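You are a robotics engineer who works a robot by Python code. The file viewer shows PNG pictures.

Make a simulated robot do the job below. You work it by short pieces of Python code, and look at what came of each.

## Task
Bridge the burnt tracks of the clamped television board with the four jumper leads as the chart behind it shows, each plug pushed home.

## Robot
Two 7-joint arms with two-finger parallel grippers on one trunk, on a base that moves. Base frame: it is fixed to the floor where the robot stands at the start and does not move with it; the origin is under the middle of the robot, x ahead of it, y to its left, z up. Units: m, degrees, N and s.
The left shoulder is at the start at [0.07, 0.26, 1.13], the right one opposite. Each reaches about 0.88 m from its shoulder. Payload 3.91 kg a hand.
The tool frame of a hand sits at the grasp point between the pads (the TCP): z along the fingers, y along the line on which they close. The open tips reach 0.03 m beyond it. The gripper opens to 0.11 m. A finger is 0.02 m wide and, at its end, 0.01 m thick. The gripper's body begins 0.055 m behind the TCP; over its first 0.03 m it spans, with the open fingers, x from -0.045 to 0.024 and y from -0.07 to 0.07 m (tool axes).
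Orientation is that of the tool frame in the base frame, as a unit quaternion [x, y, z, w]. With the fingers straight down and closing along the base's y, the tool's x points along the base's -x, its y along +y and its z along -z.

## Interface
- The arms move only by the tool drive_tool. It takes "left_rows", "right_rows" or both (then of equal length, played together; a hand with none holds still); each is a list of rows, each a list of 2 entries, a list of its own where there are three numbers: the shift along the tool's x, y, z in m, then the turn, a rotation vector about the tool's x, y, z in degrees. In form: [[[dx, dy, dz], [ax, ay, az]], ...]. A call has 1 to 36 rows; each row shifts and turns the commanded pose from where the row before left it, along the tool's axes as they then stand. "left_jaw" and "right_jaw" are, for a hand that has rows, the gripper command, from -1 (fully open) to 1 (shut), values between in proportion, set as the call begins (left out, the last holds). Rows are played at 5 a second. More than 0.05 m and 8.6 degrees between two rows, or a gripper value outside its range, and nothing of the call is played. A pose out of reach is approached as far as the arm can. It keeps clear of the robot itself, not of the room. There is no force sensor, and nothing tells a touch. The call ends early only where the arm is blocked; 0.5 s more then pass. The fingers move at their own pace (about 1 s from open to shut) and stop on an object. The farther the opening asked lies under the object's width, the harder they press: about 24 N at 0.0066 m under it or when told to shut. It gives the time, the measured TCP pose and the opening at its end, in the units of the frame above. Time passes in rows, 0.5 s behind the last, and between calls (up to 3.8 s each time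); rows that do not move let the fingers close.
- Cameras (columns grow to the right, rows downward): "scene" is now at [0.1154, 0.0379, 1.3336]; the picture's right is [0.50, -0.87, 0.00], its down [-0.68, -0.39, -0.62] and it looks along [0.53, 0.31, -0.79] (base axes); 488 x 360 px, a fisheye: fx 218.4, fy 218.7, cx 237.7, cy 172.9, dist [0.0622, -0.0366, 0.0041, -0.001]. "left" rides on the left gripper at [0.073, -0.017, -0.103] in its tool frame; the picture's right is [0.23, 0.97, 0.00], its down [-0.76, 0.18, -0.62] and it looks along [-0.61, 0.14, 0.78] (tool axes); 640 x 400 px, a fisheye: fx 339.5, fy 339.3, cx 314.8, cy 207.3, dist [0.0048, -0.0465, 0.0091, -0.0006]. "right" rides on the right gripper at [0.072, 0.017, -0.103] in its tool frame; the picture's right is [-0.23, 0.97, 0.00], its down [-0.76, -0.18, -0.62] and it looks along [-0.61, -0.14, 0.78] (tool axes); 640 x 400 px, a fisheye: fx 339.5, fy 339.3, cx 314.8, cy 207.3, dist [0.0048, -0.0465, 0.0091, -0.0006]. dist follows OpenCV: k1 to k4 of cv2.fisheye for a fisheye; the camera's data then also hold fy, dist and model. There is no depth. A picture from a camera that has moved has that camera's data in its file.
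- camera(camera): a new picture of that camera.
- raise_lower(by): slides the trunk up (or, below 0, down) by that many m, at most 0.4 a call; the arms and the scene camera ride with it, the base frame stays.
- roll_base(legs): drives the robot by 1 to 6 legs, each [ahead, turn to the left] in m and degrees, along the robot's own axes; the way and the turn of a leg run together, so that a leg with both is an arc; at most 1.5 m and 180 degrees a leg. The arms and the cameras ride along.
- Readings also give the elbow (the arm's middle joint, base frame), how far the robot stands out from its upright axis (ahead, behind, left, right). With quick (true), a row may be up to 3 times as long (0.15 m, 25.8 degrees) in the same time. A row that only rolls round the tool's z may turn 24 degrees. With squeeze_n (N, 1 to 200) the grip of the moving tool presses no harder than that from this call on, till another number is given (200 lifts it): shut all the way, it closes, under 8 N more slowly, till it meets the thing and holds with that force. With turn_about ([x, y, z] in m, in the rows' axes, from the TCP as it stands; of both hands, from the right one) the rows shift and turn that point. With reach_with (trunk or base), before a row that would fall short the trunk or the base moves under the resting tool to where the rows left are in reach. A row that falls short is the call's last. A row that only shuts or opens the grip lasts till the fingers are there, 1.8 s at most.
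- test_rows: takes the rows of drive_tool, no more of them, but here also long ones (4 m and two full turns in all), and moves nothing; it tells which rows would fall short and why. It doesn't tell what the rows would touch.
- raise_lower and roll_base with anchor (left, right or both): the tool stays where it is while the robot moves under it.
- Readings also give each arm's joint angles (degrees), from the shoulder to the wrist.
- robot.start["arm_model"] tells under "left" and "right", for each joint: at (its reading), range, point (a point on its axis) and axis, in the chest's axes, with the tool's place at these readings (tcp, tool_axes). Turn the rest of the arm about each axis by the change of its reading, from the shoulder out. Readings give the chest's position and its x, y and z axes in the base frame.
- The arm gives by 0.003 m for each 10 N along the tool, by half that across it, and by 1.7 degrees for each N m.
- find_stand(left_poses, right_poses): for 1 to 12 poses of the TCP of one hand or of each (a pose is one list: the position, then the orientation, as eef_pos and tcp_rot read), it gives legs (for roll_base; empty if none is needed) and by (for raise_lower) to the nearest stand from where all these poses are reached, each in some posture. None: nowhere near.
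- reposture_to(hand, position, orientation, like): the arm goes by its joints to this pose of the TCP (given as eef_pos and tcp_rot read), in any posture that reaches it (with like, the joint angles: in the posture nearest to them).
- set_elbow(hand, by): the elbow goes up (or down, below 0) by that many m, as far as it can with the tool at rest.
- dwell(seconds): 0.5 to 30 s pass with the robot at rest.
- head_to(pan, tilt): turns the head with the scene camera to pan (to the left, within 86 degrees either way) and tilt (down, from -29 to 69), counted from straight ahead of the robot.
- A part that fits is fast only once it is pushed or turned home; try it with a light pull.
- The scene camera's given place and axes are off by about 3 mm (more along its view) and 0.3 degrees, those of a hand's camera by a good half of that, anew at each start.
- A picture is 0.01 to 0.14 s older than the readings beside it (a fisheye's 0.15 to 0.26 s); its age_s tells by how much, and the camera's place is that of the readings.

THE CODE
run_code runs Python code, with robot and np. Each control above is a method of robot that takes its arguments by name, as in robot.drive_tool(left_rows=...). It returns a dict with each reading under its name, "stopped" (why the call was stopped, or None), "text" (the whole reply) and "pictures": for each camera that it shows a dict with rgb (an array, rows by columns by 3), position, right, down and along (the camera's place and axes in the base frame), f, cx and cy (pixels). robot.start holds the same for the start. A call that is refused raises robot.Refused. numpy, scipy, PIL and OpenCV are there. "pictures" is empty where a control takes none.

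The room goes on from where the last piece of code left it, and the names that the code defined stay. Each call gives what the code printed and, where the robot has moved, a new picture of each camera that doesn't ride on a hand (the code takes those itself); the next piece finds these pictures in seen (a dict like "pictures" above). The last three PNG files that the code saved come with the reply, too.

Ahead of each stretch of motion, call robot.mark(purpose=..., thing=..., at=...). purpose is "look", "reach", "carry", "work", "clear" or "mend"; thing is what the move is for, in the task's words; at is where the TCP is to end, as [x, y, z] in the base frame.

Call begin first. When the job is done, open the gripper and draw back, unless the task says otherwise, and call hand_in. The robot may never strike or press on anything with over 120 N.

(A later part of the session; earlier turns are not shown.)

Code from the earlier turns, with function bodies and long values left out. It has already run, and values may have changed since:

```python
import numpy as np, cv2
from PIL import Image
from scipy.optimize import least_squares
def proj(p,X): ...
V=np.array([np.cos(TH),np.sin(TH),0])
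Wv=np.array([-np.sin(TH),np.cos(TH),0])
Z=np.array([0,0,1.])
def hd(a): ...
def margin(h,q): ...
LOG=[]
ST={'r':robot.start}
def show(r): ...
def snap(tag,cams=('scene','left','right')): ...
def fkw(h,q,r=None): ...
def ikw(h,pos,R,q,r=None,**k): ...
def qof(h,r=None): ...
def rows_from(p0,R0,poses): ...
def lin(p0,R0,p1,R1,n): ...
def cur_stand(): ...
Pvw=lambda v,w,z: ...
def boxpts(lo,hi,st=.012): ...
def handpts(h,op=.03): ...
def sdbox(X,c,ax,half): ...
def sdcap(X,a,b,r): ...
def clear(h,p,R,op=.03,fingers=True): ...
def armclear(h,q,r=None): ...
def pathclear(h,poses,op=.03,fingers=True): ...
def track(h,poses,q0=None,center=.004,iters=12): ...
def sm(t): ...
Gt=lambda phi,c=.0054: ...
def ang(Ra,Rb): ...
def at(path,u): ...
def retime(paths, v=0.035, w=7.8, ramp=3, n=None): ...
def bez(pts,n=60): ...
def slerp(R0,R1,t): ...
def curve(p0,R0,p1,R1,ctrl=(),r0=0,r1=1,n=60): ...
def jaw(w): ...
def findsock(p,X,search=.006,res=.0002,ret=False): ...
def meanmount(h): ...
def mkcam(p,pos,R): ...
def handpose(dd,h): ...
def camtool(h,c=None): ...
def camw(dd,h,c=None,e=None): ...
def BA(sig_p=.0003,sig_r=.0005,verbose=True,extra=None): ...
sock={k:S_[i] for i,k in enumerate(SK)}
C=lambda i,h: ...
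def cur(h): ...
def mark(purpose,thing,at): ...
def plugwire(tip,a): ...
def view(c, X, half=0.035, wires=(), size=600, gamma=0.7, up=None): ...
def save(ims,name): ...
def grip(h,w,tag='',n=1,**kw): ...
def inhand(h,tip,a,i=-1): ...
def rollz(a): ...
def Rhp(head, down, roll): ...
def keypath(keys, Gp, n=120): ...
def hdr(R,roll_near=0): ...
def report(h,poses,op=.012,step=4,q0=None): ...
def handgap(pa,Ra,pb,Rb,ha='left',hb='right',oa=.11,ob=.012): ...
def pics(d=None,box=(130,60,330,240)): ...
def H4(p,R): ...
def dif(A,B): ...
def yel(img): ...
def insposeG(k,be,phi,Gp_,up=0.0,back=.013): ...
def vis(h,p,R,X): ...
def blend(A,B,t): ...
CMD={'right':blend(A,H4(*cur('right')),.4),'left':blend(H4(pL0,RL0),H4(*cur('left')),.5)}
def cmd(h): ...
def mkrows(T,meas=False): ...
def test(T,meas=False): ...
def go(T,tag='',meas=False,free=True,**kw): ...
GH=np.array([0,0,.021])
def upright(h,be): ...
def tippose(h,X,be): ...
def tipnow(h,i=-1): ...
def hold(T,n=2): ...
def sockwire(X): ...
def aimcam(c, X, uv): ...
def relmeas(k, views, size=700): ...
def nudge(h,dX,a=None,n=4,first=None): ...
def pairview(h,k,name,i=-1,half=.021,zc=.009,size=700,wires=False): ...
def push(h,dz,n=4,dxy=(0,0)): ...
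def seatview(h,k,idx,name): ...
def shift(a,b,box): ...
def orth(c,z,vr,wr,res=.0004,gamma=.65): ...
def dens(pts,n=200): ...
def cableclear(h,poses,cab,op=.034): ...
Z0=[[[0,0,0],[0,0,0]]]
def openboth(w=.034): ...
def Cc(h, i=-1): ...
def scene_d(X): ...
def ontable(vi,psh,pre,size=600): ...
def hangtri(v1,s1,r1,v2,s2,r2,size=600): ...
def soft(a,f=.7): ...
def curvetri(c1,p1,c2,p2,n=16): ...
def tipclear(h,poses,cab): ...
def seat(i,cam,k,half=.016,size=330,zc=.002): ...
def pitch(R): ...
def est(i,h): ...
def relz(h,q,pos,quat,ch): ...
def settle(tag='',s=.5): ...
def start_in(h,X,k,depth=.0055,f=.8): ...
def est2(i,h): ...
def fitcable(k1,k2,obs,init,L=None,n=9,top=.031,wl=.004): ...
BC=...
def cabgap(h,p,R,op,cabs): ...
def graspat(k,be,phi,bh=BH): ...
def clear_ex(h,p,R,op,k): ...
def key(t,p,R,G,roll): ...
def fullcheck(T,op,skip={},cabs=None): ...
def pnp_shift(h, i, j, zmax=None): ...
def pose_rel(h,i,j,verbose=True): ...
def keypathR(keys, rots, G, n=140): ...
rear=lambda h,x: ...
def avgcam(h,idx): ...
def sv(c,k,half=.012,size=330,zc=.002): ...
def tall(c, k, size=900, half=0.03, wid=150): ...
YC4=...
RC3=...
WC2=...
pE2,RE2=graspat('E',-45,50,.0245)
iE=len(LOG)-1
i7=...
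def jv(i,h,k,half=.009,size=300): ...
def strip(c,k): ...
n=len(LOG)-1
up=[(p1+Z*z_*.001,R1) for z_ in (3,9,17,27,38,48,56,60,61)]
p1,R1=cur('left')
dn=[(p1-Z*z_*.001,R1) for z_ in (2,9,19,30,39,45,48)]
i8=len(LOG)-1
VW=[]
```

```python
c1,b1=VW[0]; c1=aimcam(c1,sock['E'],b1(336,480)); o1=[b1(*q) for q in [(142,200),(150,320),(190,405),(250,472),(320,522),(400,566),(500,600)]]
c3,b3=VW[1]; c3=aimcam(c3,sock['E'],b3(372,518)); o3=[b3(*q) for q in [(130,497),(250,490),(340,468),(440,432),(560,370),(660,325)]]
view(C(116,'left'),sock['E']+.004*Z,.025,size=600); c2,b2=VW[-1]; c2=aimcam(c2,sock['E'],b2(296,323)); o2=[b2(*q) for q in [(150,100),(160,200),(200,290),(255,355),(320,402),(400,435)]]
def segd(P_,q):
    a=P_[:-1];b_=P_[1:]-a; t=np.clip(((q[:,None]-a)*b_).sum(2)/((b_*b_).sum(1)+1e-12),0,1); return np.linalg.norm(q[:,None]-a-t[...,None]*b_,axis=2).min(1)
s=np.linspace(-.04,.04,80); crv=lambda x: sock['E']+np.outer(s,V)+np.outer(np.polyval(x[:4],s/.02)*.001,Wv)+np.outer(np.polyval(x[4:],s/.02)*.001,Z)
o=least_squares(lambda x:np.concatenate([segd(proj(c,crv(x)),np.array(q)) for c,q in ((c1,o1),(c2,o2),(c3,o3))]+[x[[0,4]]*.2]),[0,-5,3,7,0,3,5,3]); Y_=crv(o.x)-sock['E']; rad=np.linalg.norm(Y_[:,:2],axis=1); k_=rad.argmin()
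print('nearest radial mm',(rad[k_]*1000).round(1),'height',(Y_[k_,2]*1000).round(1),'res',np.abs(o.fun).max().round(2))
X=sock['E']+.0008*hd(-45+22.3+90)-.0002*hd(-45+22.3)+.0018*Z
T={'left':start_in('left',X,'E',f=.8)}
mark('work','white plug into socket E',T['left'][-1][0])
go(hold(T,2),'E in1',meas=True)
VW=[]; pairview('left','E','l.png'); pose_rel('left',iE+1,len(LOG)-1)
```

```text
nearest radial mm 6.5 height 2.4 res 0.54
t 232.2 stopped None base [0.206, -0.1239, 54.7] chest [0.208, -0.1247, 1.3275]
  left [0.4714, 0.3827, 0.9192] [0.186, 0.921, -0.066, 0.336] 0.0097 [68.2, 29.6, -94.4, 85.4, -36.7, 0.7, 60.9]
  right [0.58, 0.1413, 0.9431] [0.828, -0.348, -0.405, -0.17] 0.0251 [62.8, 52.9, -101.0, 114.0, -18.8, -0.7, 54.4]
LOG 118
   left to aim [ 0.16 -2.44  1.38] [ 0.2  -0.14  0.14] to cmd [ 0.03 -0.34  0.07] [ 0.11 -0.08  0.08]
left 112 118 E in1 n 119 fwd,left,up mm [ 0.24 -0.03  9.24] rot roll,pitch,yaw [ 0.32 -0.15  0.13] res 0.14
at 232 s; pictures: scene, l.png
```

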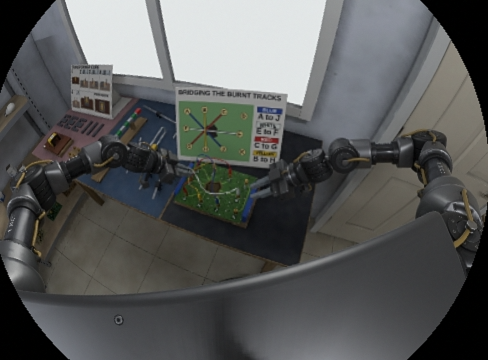

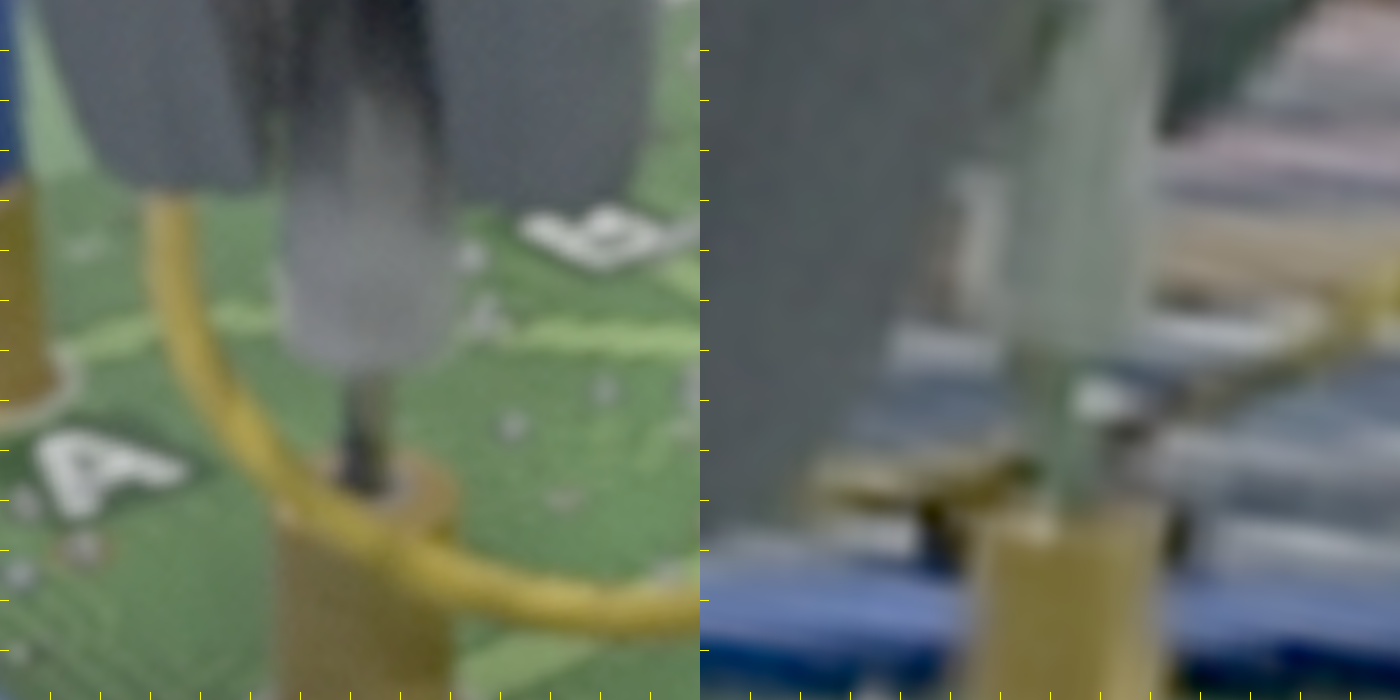

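```python
mark('work','press white plug E home and try it with a light pull',cur('left')[0]-.0105*Z)
go(hold({'left':push('left',.0162,6)},3),'E in2',meas=True); i9=len(LOG)-1; x=pose_rel('left',iE+1,i9); pose_rel('left',i7,i9); print(est2(-1,'left'))
if x[2]<-.001:
    go(hold({'left':push('left',-.0096,4)},4),'E pull',meas=True); pose_rel('left',iE+1,i9+1); pose_rel('left',i9,i9+1); print(est2(-1,'left'))
VW=[]; seatview('left','E',[i7]+list(range(i9,len(LOG))),'a.png')
```

```text
t 234.1 stopped None base [0.206, -0.1239, 54.7] chest [0.207, -0.1267, 1.3286]
  left [0.4721, 0.382, 0.9092] [0.186, 0.92, -0.067, 0.339] 0.0097 [67.0, 29.2, -94.4, 83.8, -35.6, 1.3, 59.4]
  right [0.578, 0.1386, 0.9442] [0.828, -0.348, -0.405, -0.171] 0.0251 [62.8, 52.9, -101.0, 114.0, -18.8, -0.7, 54.4]
LOG 119
   left to aim [0.15 1.63 5.93] [-0.06 -0.53 -0.07] to cmd [0.21 1.32 6.  ] [ 0.06 -0.61  0.01]
left 112 119 E in2 n 123 fwd,left,up mm [ 0.08 -0.04 -1.55] rot roll,pitch,yaw [ 0.31 -0.57  0.08] res 0.18
left 113 119 E in2 n 121 fwd,left,up mm [ 0.1  -0.12 -0.02] rot roll,pitch,yaw [ 0.13 -0.01  0.05] res 0.08
p 49.48 (49.46 49.58 49.39) z 909.5 (909.0 909.2 910.3)
t 235.8 stopped None base [0.206, -0.1239, 54.7] chest [0.2091, -0.1241, 1.3276]
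  left [0.4726, 0.3818, 0.9094] [0.185, 0.922, -0.065, 0.333] 0.0097 [67.3, 29.1, -94.4, 84.3, -36.4, 0.5, 60.1]
  right [0.5798, 0.1394, 0.9432] [0.828, -0.349, -0.405, -0.17] 0.0251 [62.9, 53.0, -101.0, 114.1, -18.8, -0.7, 54.5]
LOG 120
   left to aim [  0.65   0.16 -10.25] [0.12 0.81 0.19] to cmd [ 0.76  1.47 -4.25] [0.18 0.2  0.2 ]
left 112 120 E pull n 127 fwd,left,up mm [ 0.34  0.02 -1.46] rot roll,pitch,yaw [0.19 0.15 0.19] res 0.15
left 119 120 E pull n 122 fwd,left,up mm [0.24 0.03 0.05] rot roll,pitch,yaw [-0.12  0.68  0.12] res 0.14
p 50.26 (50.25 50.32 50.21) z 909.0 (908.4 909.4 909.1)
at 236 s; pictures: scene, a.png
```

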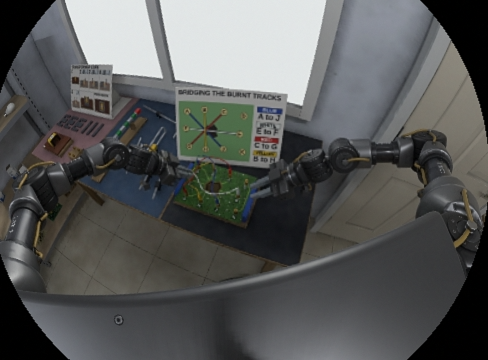

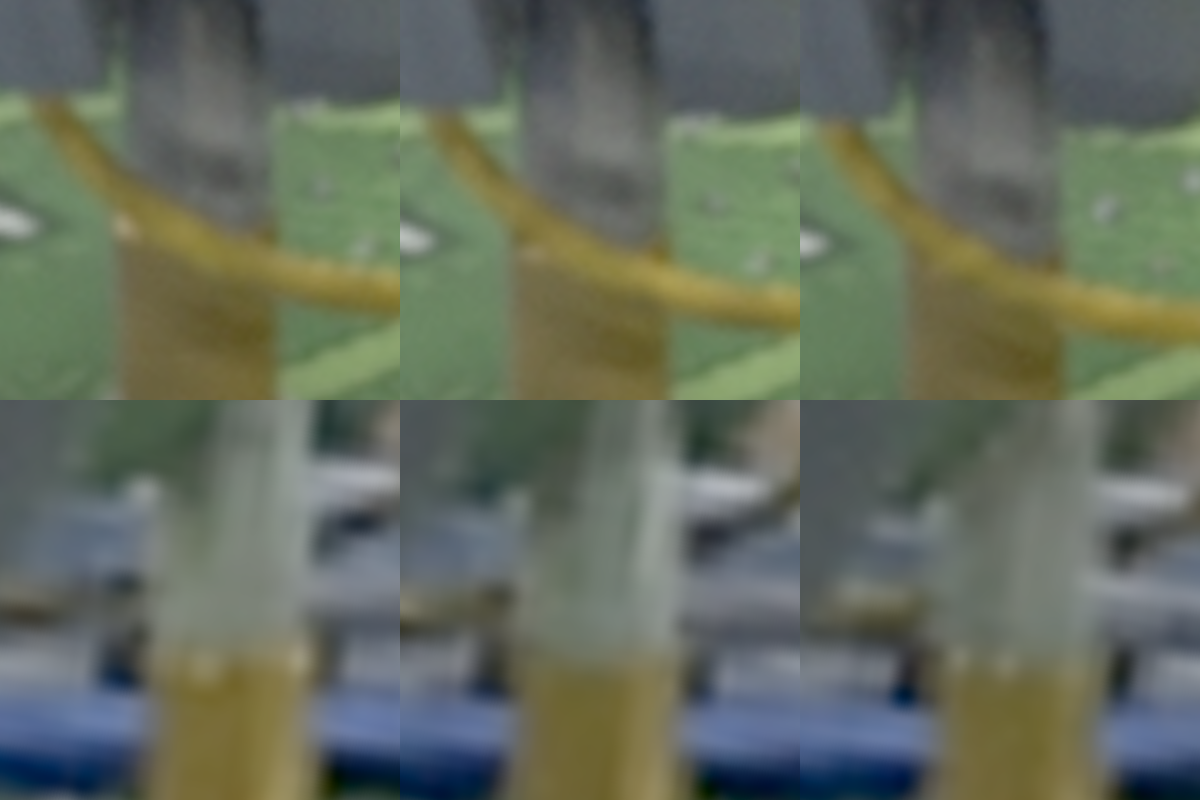

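```python
p0,R0=cur('left'); mark('clear','white plug in E',p0-.035*R0[:,2])
r=robot.drive_tool(left_rows=rows_from(p0,R0,push('left',.0033,2))); ST['r']=r
r=robot.drive_tool(left_rows=Z0,left_jaw=jaw(.024)); ST['r']=r; show(r)
CMD['left']=H4(p0-.0007*Z,RE2)
if r['left_gripper_width']>.02:
    T=retime({'left':curve(*cmd('left'),p0-.0007*Z-.035*RE2[:,2],RE2)},n=4,ramp=1.5)
    go(hold(T,3),'E released')
for _ in range(7): snap('E released b')
idx=list(range(len(LOG)-8,len(LOG))); cR,cL=avgcam('right',idx),avgcam('left',idx); cL0=avgcam('left',list(range(106,111)))
save([tall(cL,k,wid=130) for k in 'HGE']+[tall(cL0,k,wid=130) for k in 'HGE'],'l.png')
save([tall(cR,k,wid=95) for k in 'CFJHGEAB'],'r.png')
```

```text
t 237.3 stopped None base [0.2059, -0.1239, 54.7] chest [0.2076, -0.1253, 1.3292]
  left [0.4714, 0.3835, 0.9072] [0.184, 0.922, -0.069, 0.334] 0.0246 [67.1, 28.9, -94.3, 83.6, -36.5, 1.2, 59.9]
  right [0.5794, 0.1405, 0.944] [0.828, -0.348, -0.405, -0.17] 0.0251 [62.8, 52.9, -101.0, 114.1, -18.8, -0.7, 54.5]
t 238.8 stopped None base [0.206, -0.1239, 54.7] chest [0.2082, -0.1234, 1.3259]
  left [0.4499, 0.3904, 0.935] [0.184, 0.922, -0.069, 0.334] 0.0246 [70.2, 33.3, -94.6, 89.5, -37.9, 1.5, 62.4]
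  right [0.5794, 0.1407, 0.9441] [0.828, -0.348, -0.405, -0.17] 0.0251 [63.1, 53.1, -100.9, 114.3, -19.0, -0.8, 54.7]
LOG 121
   left to aim [-1.92 -1.55  1.36] [-0.32  0.2   0.02] to cmd [-1.92 -1.55  1.36] [-0.32  0.2   0.02]
at 239 s; pictures: scene, l.png, r.png
```

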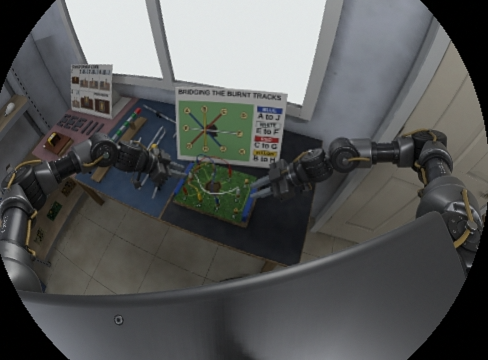

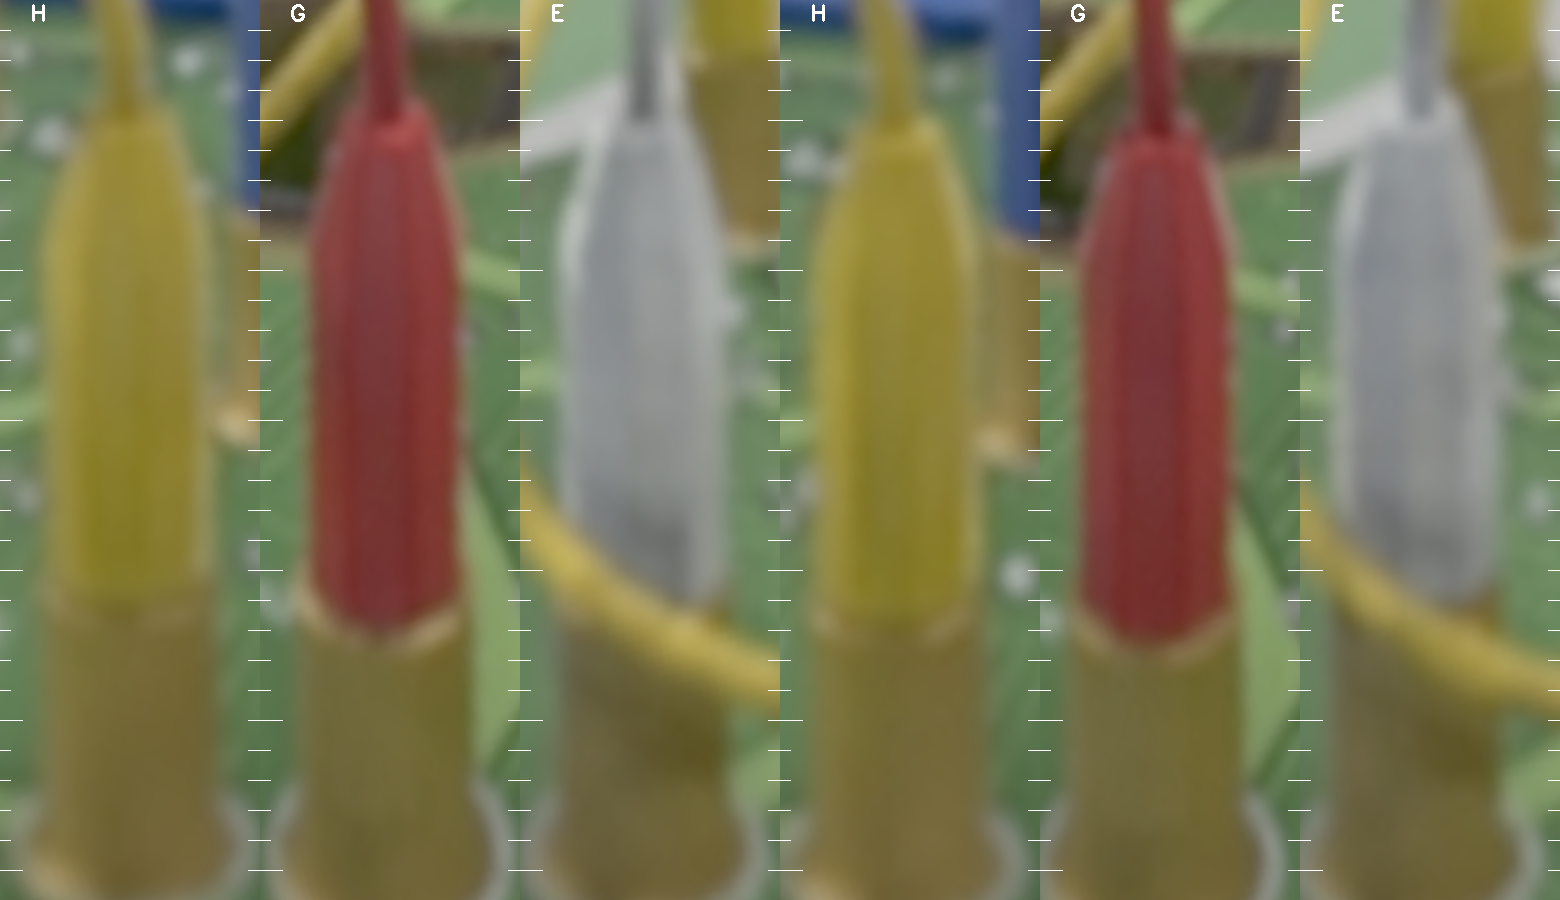

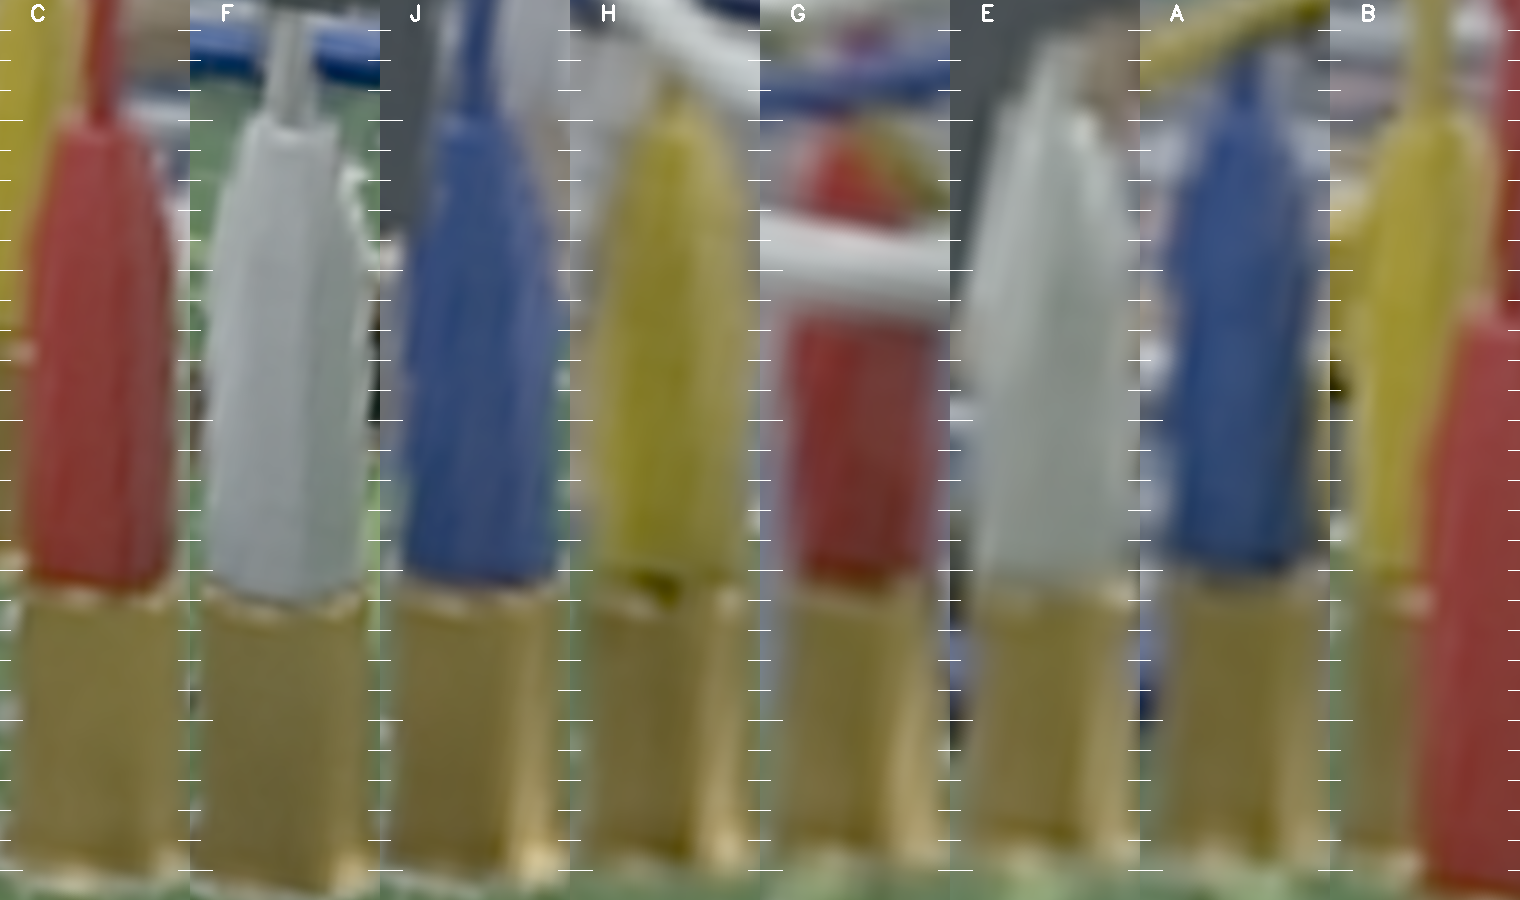

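```python
pl,Rl=cmd('left'); pr,Rr=cmd('right')
eL=Pvw(.555,.255,1.02)-Rl@GH; eR=Pvw(.585,-.15,1.0)-Rr@GH
T=retime({'left':curve(pl,Rl,eL,Rl,ctrl=[pl-.06*Rl[:,2]]),'right':curve(pr,Rr,eR,Rr,ctrl=[pr-.05*Rr[:,2]])},v=.028,ramp=2)
cabs=(YC4,RC3,BC,WC2); ok=True
for h in T:
    ops=[min(.08,.025+.022*(i+2)) for i in range(len(T[h]))]; P_=[cmd(h)]+T[h]
    g=[min(cabgap(h,*x,o,cabs) for o in np.linspace(.025,op,4)) for x,op in zip(P_,ops+[.08])]; c=[min(clear(h,*x,op).values()) for x,op in zip(P_,ops+[.08])]; qs,es=track(h,T[h])
    print(h,g,c,margin(h,qs).min().round(0),armclear(h,qs)); ok&=min(g)>.008 and min(c)>.008 and margin(h,qs).min()>10
if ok:
    mark('clear','television board',eL)
    go(hold(T,1),'done',left_jaw=jaw(.08),right_jaw=jaw(.08))
    pics(box=(150,80,310,240))
```

```text
left [0.002, 0.001, 0.015, 0.041, 0.066, 0.091, 0.112, 0.116] [0.004, 0.002, 0.014, 0.039, 0.064, 0.089, 0.111, 0.115] 38.0 {'table': 0.223, 'board': 0.179, 'chart': 0.249, 'wall': 0.462, 'rods': 0.193, 'sock': 0.156}
right [0.046, 0.049, 0.067, 0.088, 0.107, 0.126, 0.142, 0.144] [0.039, 0.043, 0.061, 0.081, 0.1, 0.119, 0.134, 0.137] 17.0 {'table': 0.202, 'board': 0.196, 'chart': 0.209, 'wall': 0.167, 'rods': 0.483, 'sock': 0.202}
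at 239 s; pictures: none, as the robot has not moved
```

```python
P_=[cmd('left')]+T['left']
for opL in (.05,.045,.04,.035):
    g=min(min(cabgap('left',*x,o,cabs),min(clear('left',*x,o).values())) for x in P_ for o in np.linspace(.025,opL,3)); print(opL,g)
    if g>=.008: break
mark('clear','television board',eL)
go(hold(T,1),'done',left_jaw=jaw(opL),right_jaw=jaw(.08))
pics(box=(150,80,310,240))
```

```text
0.05 0.006
0.045 0.008
t 240.7 stopped None base [0.206, -0.1239, 54.7] chest [0.208, -0.1237, 1.3287]
  left [0.4033, 0.4522, 1.0375] [0.184, 0.922, -0.07, 0.335] 0.0445 [80.1, 42.4, -90.5, 93.0, -47.8, 11.0, 64.0]
  right [0.609, 0.0733, 1.0146] [0.829, -0.348, -0.404, -0.169] 0.0806 [69.6, 68.0, -100.0, 126.4, -24.4, 3.6, 57.0]
LOG 129
   left to aim [-1.27 -0.14  1.04] [-0.27  0.11  0.02] to cmd [-1.27 -0.14  1.04] [-0.27  0.11  0.02]
   right to aim [ 1.04  0.82 -0.04] [ 0.07 -0.12 -0.07] to cmd [ 1.04  0.82 -0.04] [ 0.07 -0.12 -0.07]
at 241 s; pictures: scene, r.png, l.png, s.png
```

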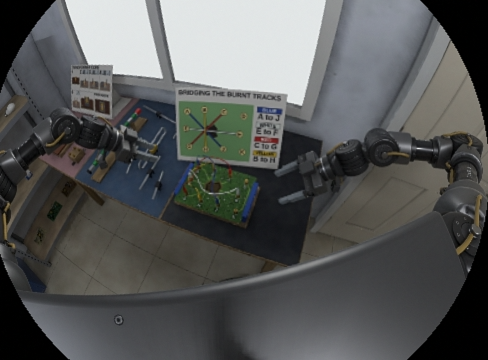

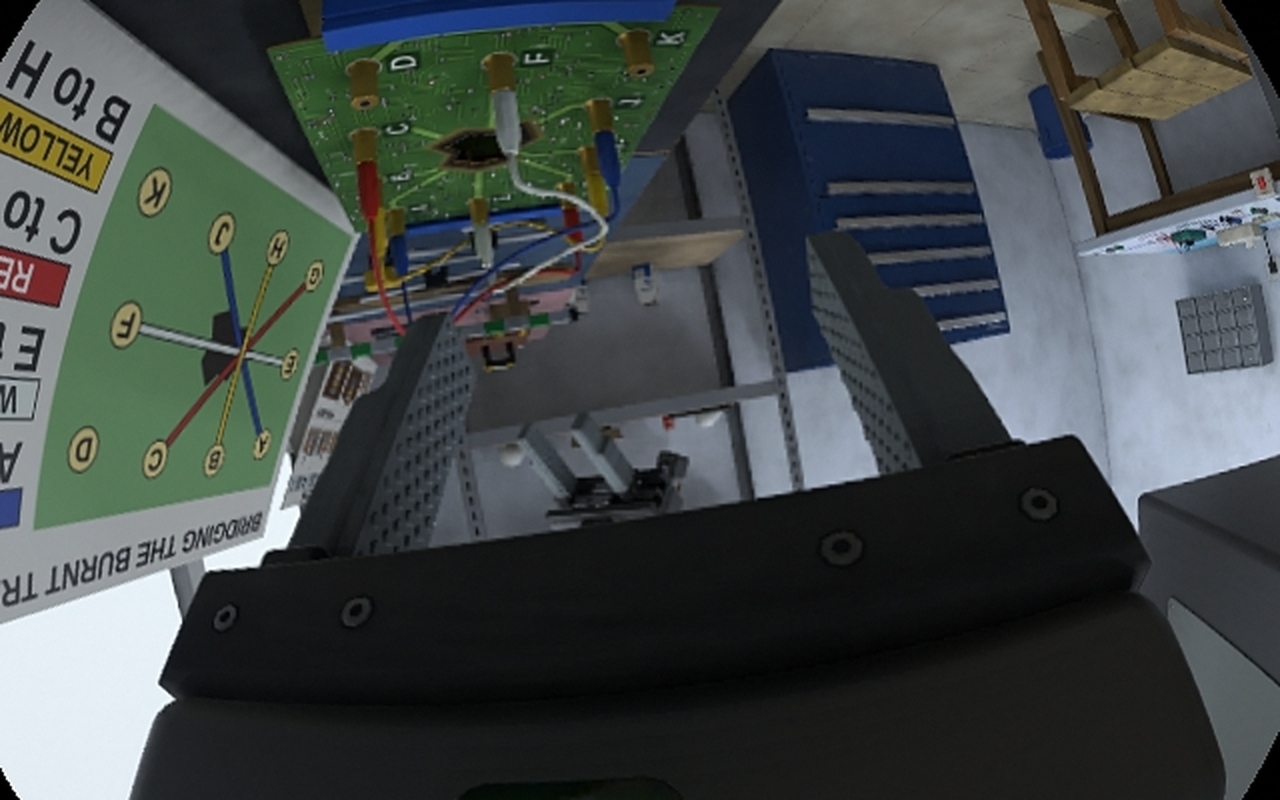

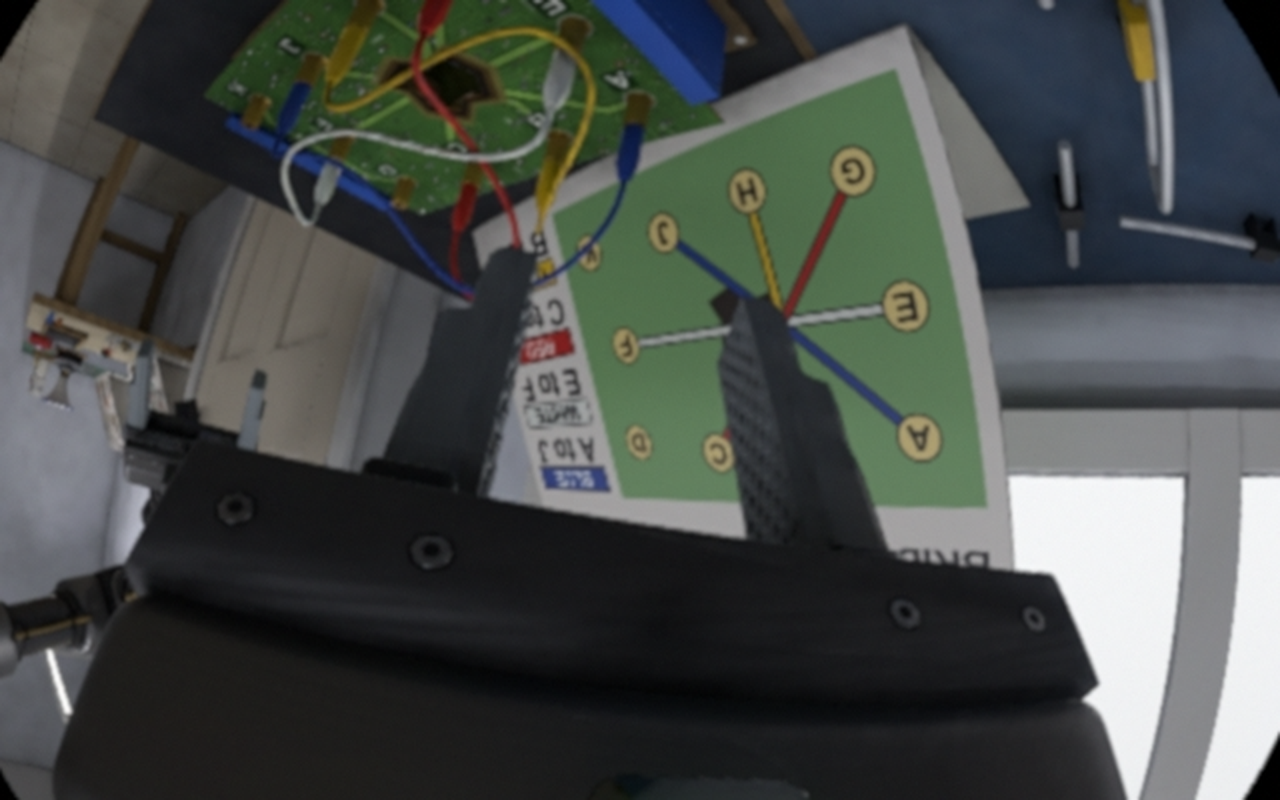

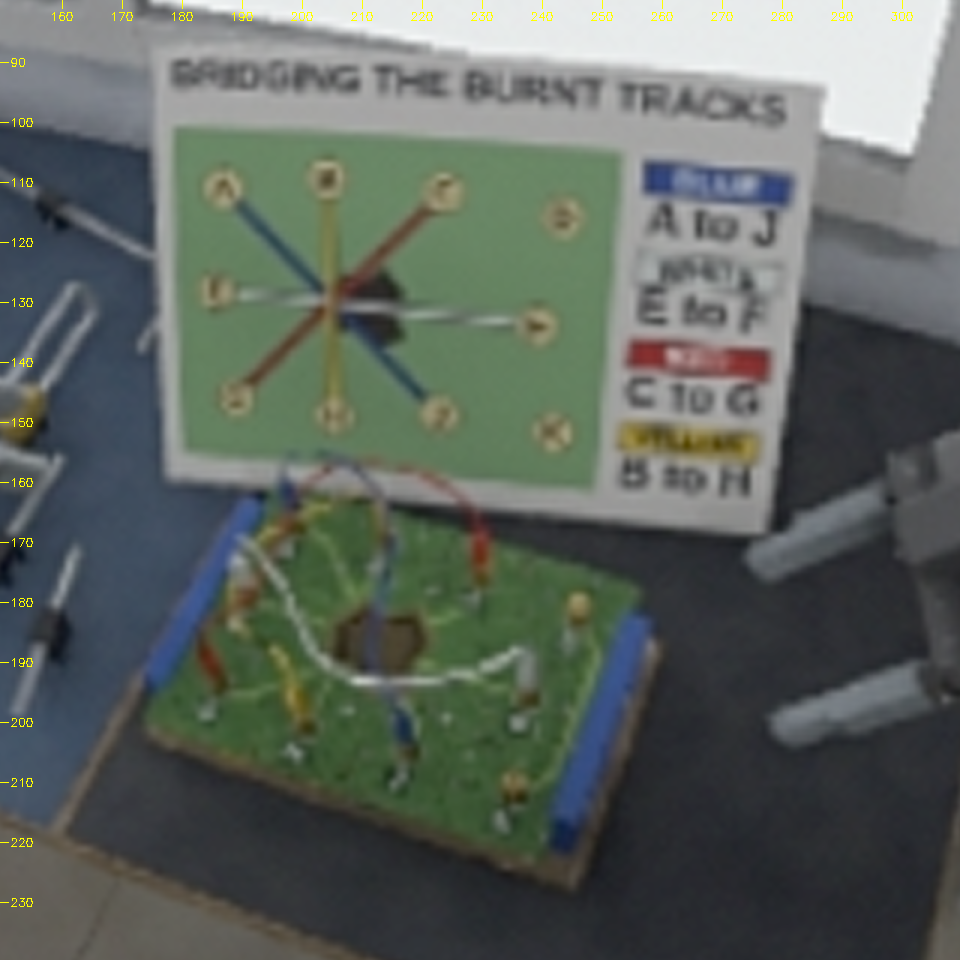

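Request:
hand_in()

```text
Handed in.
```

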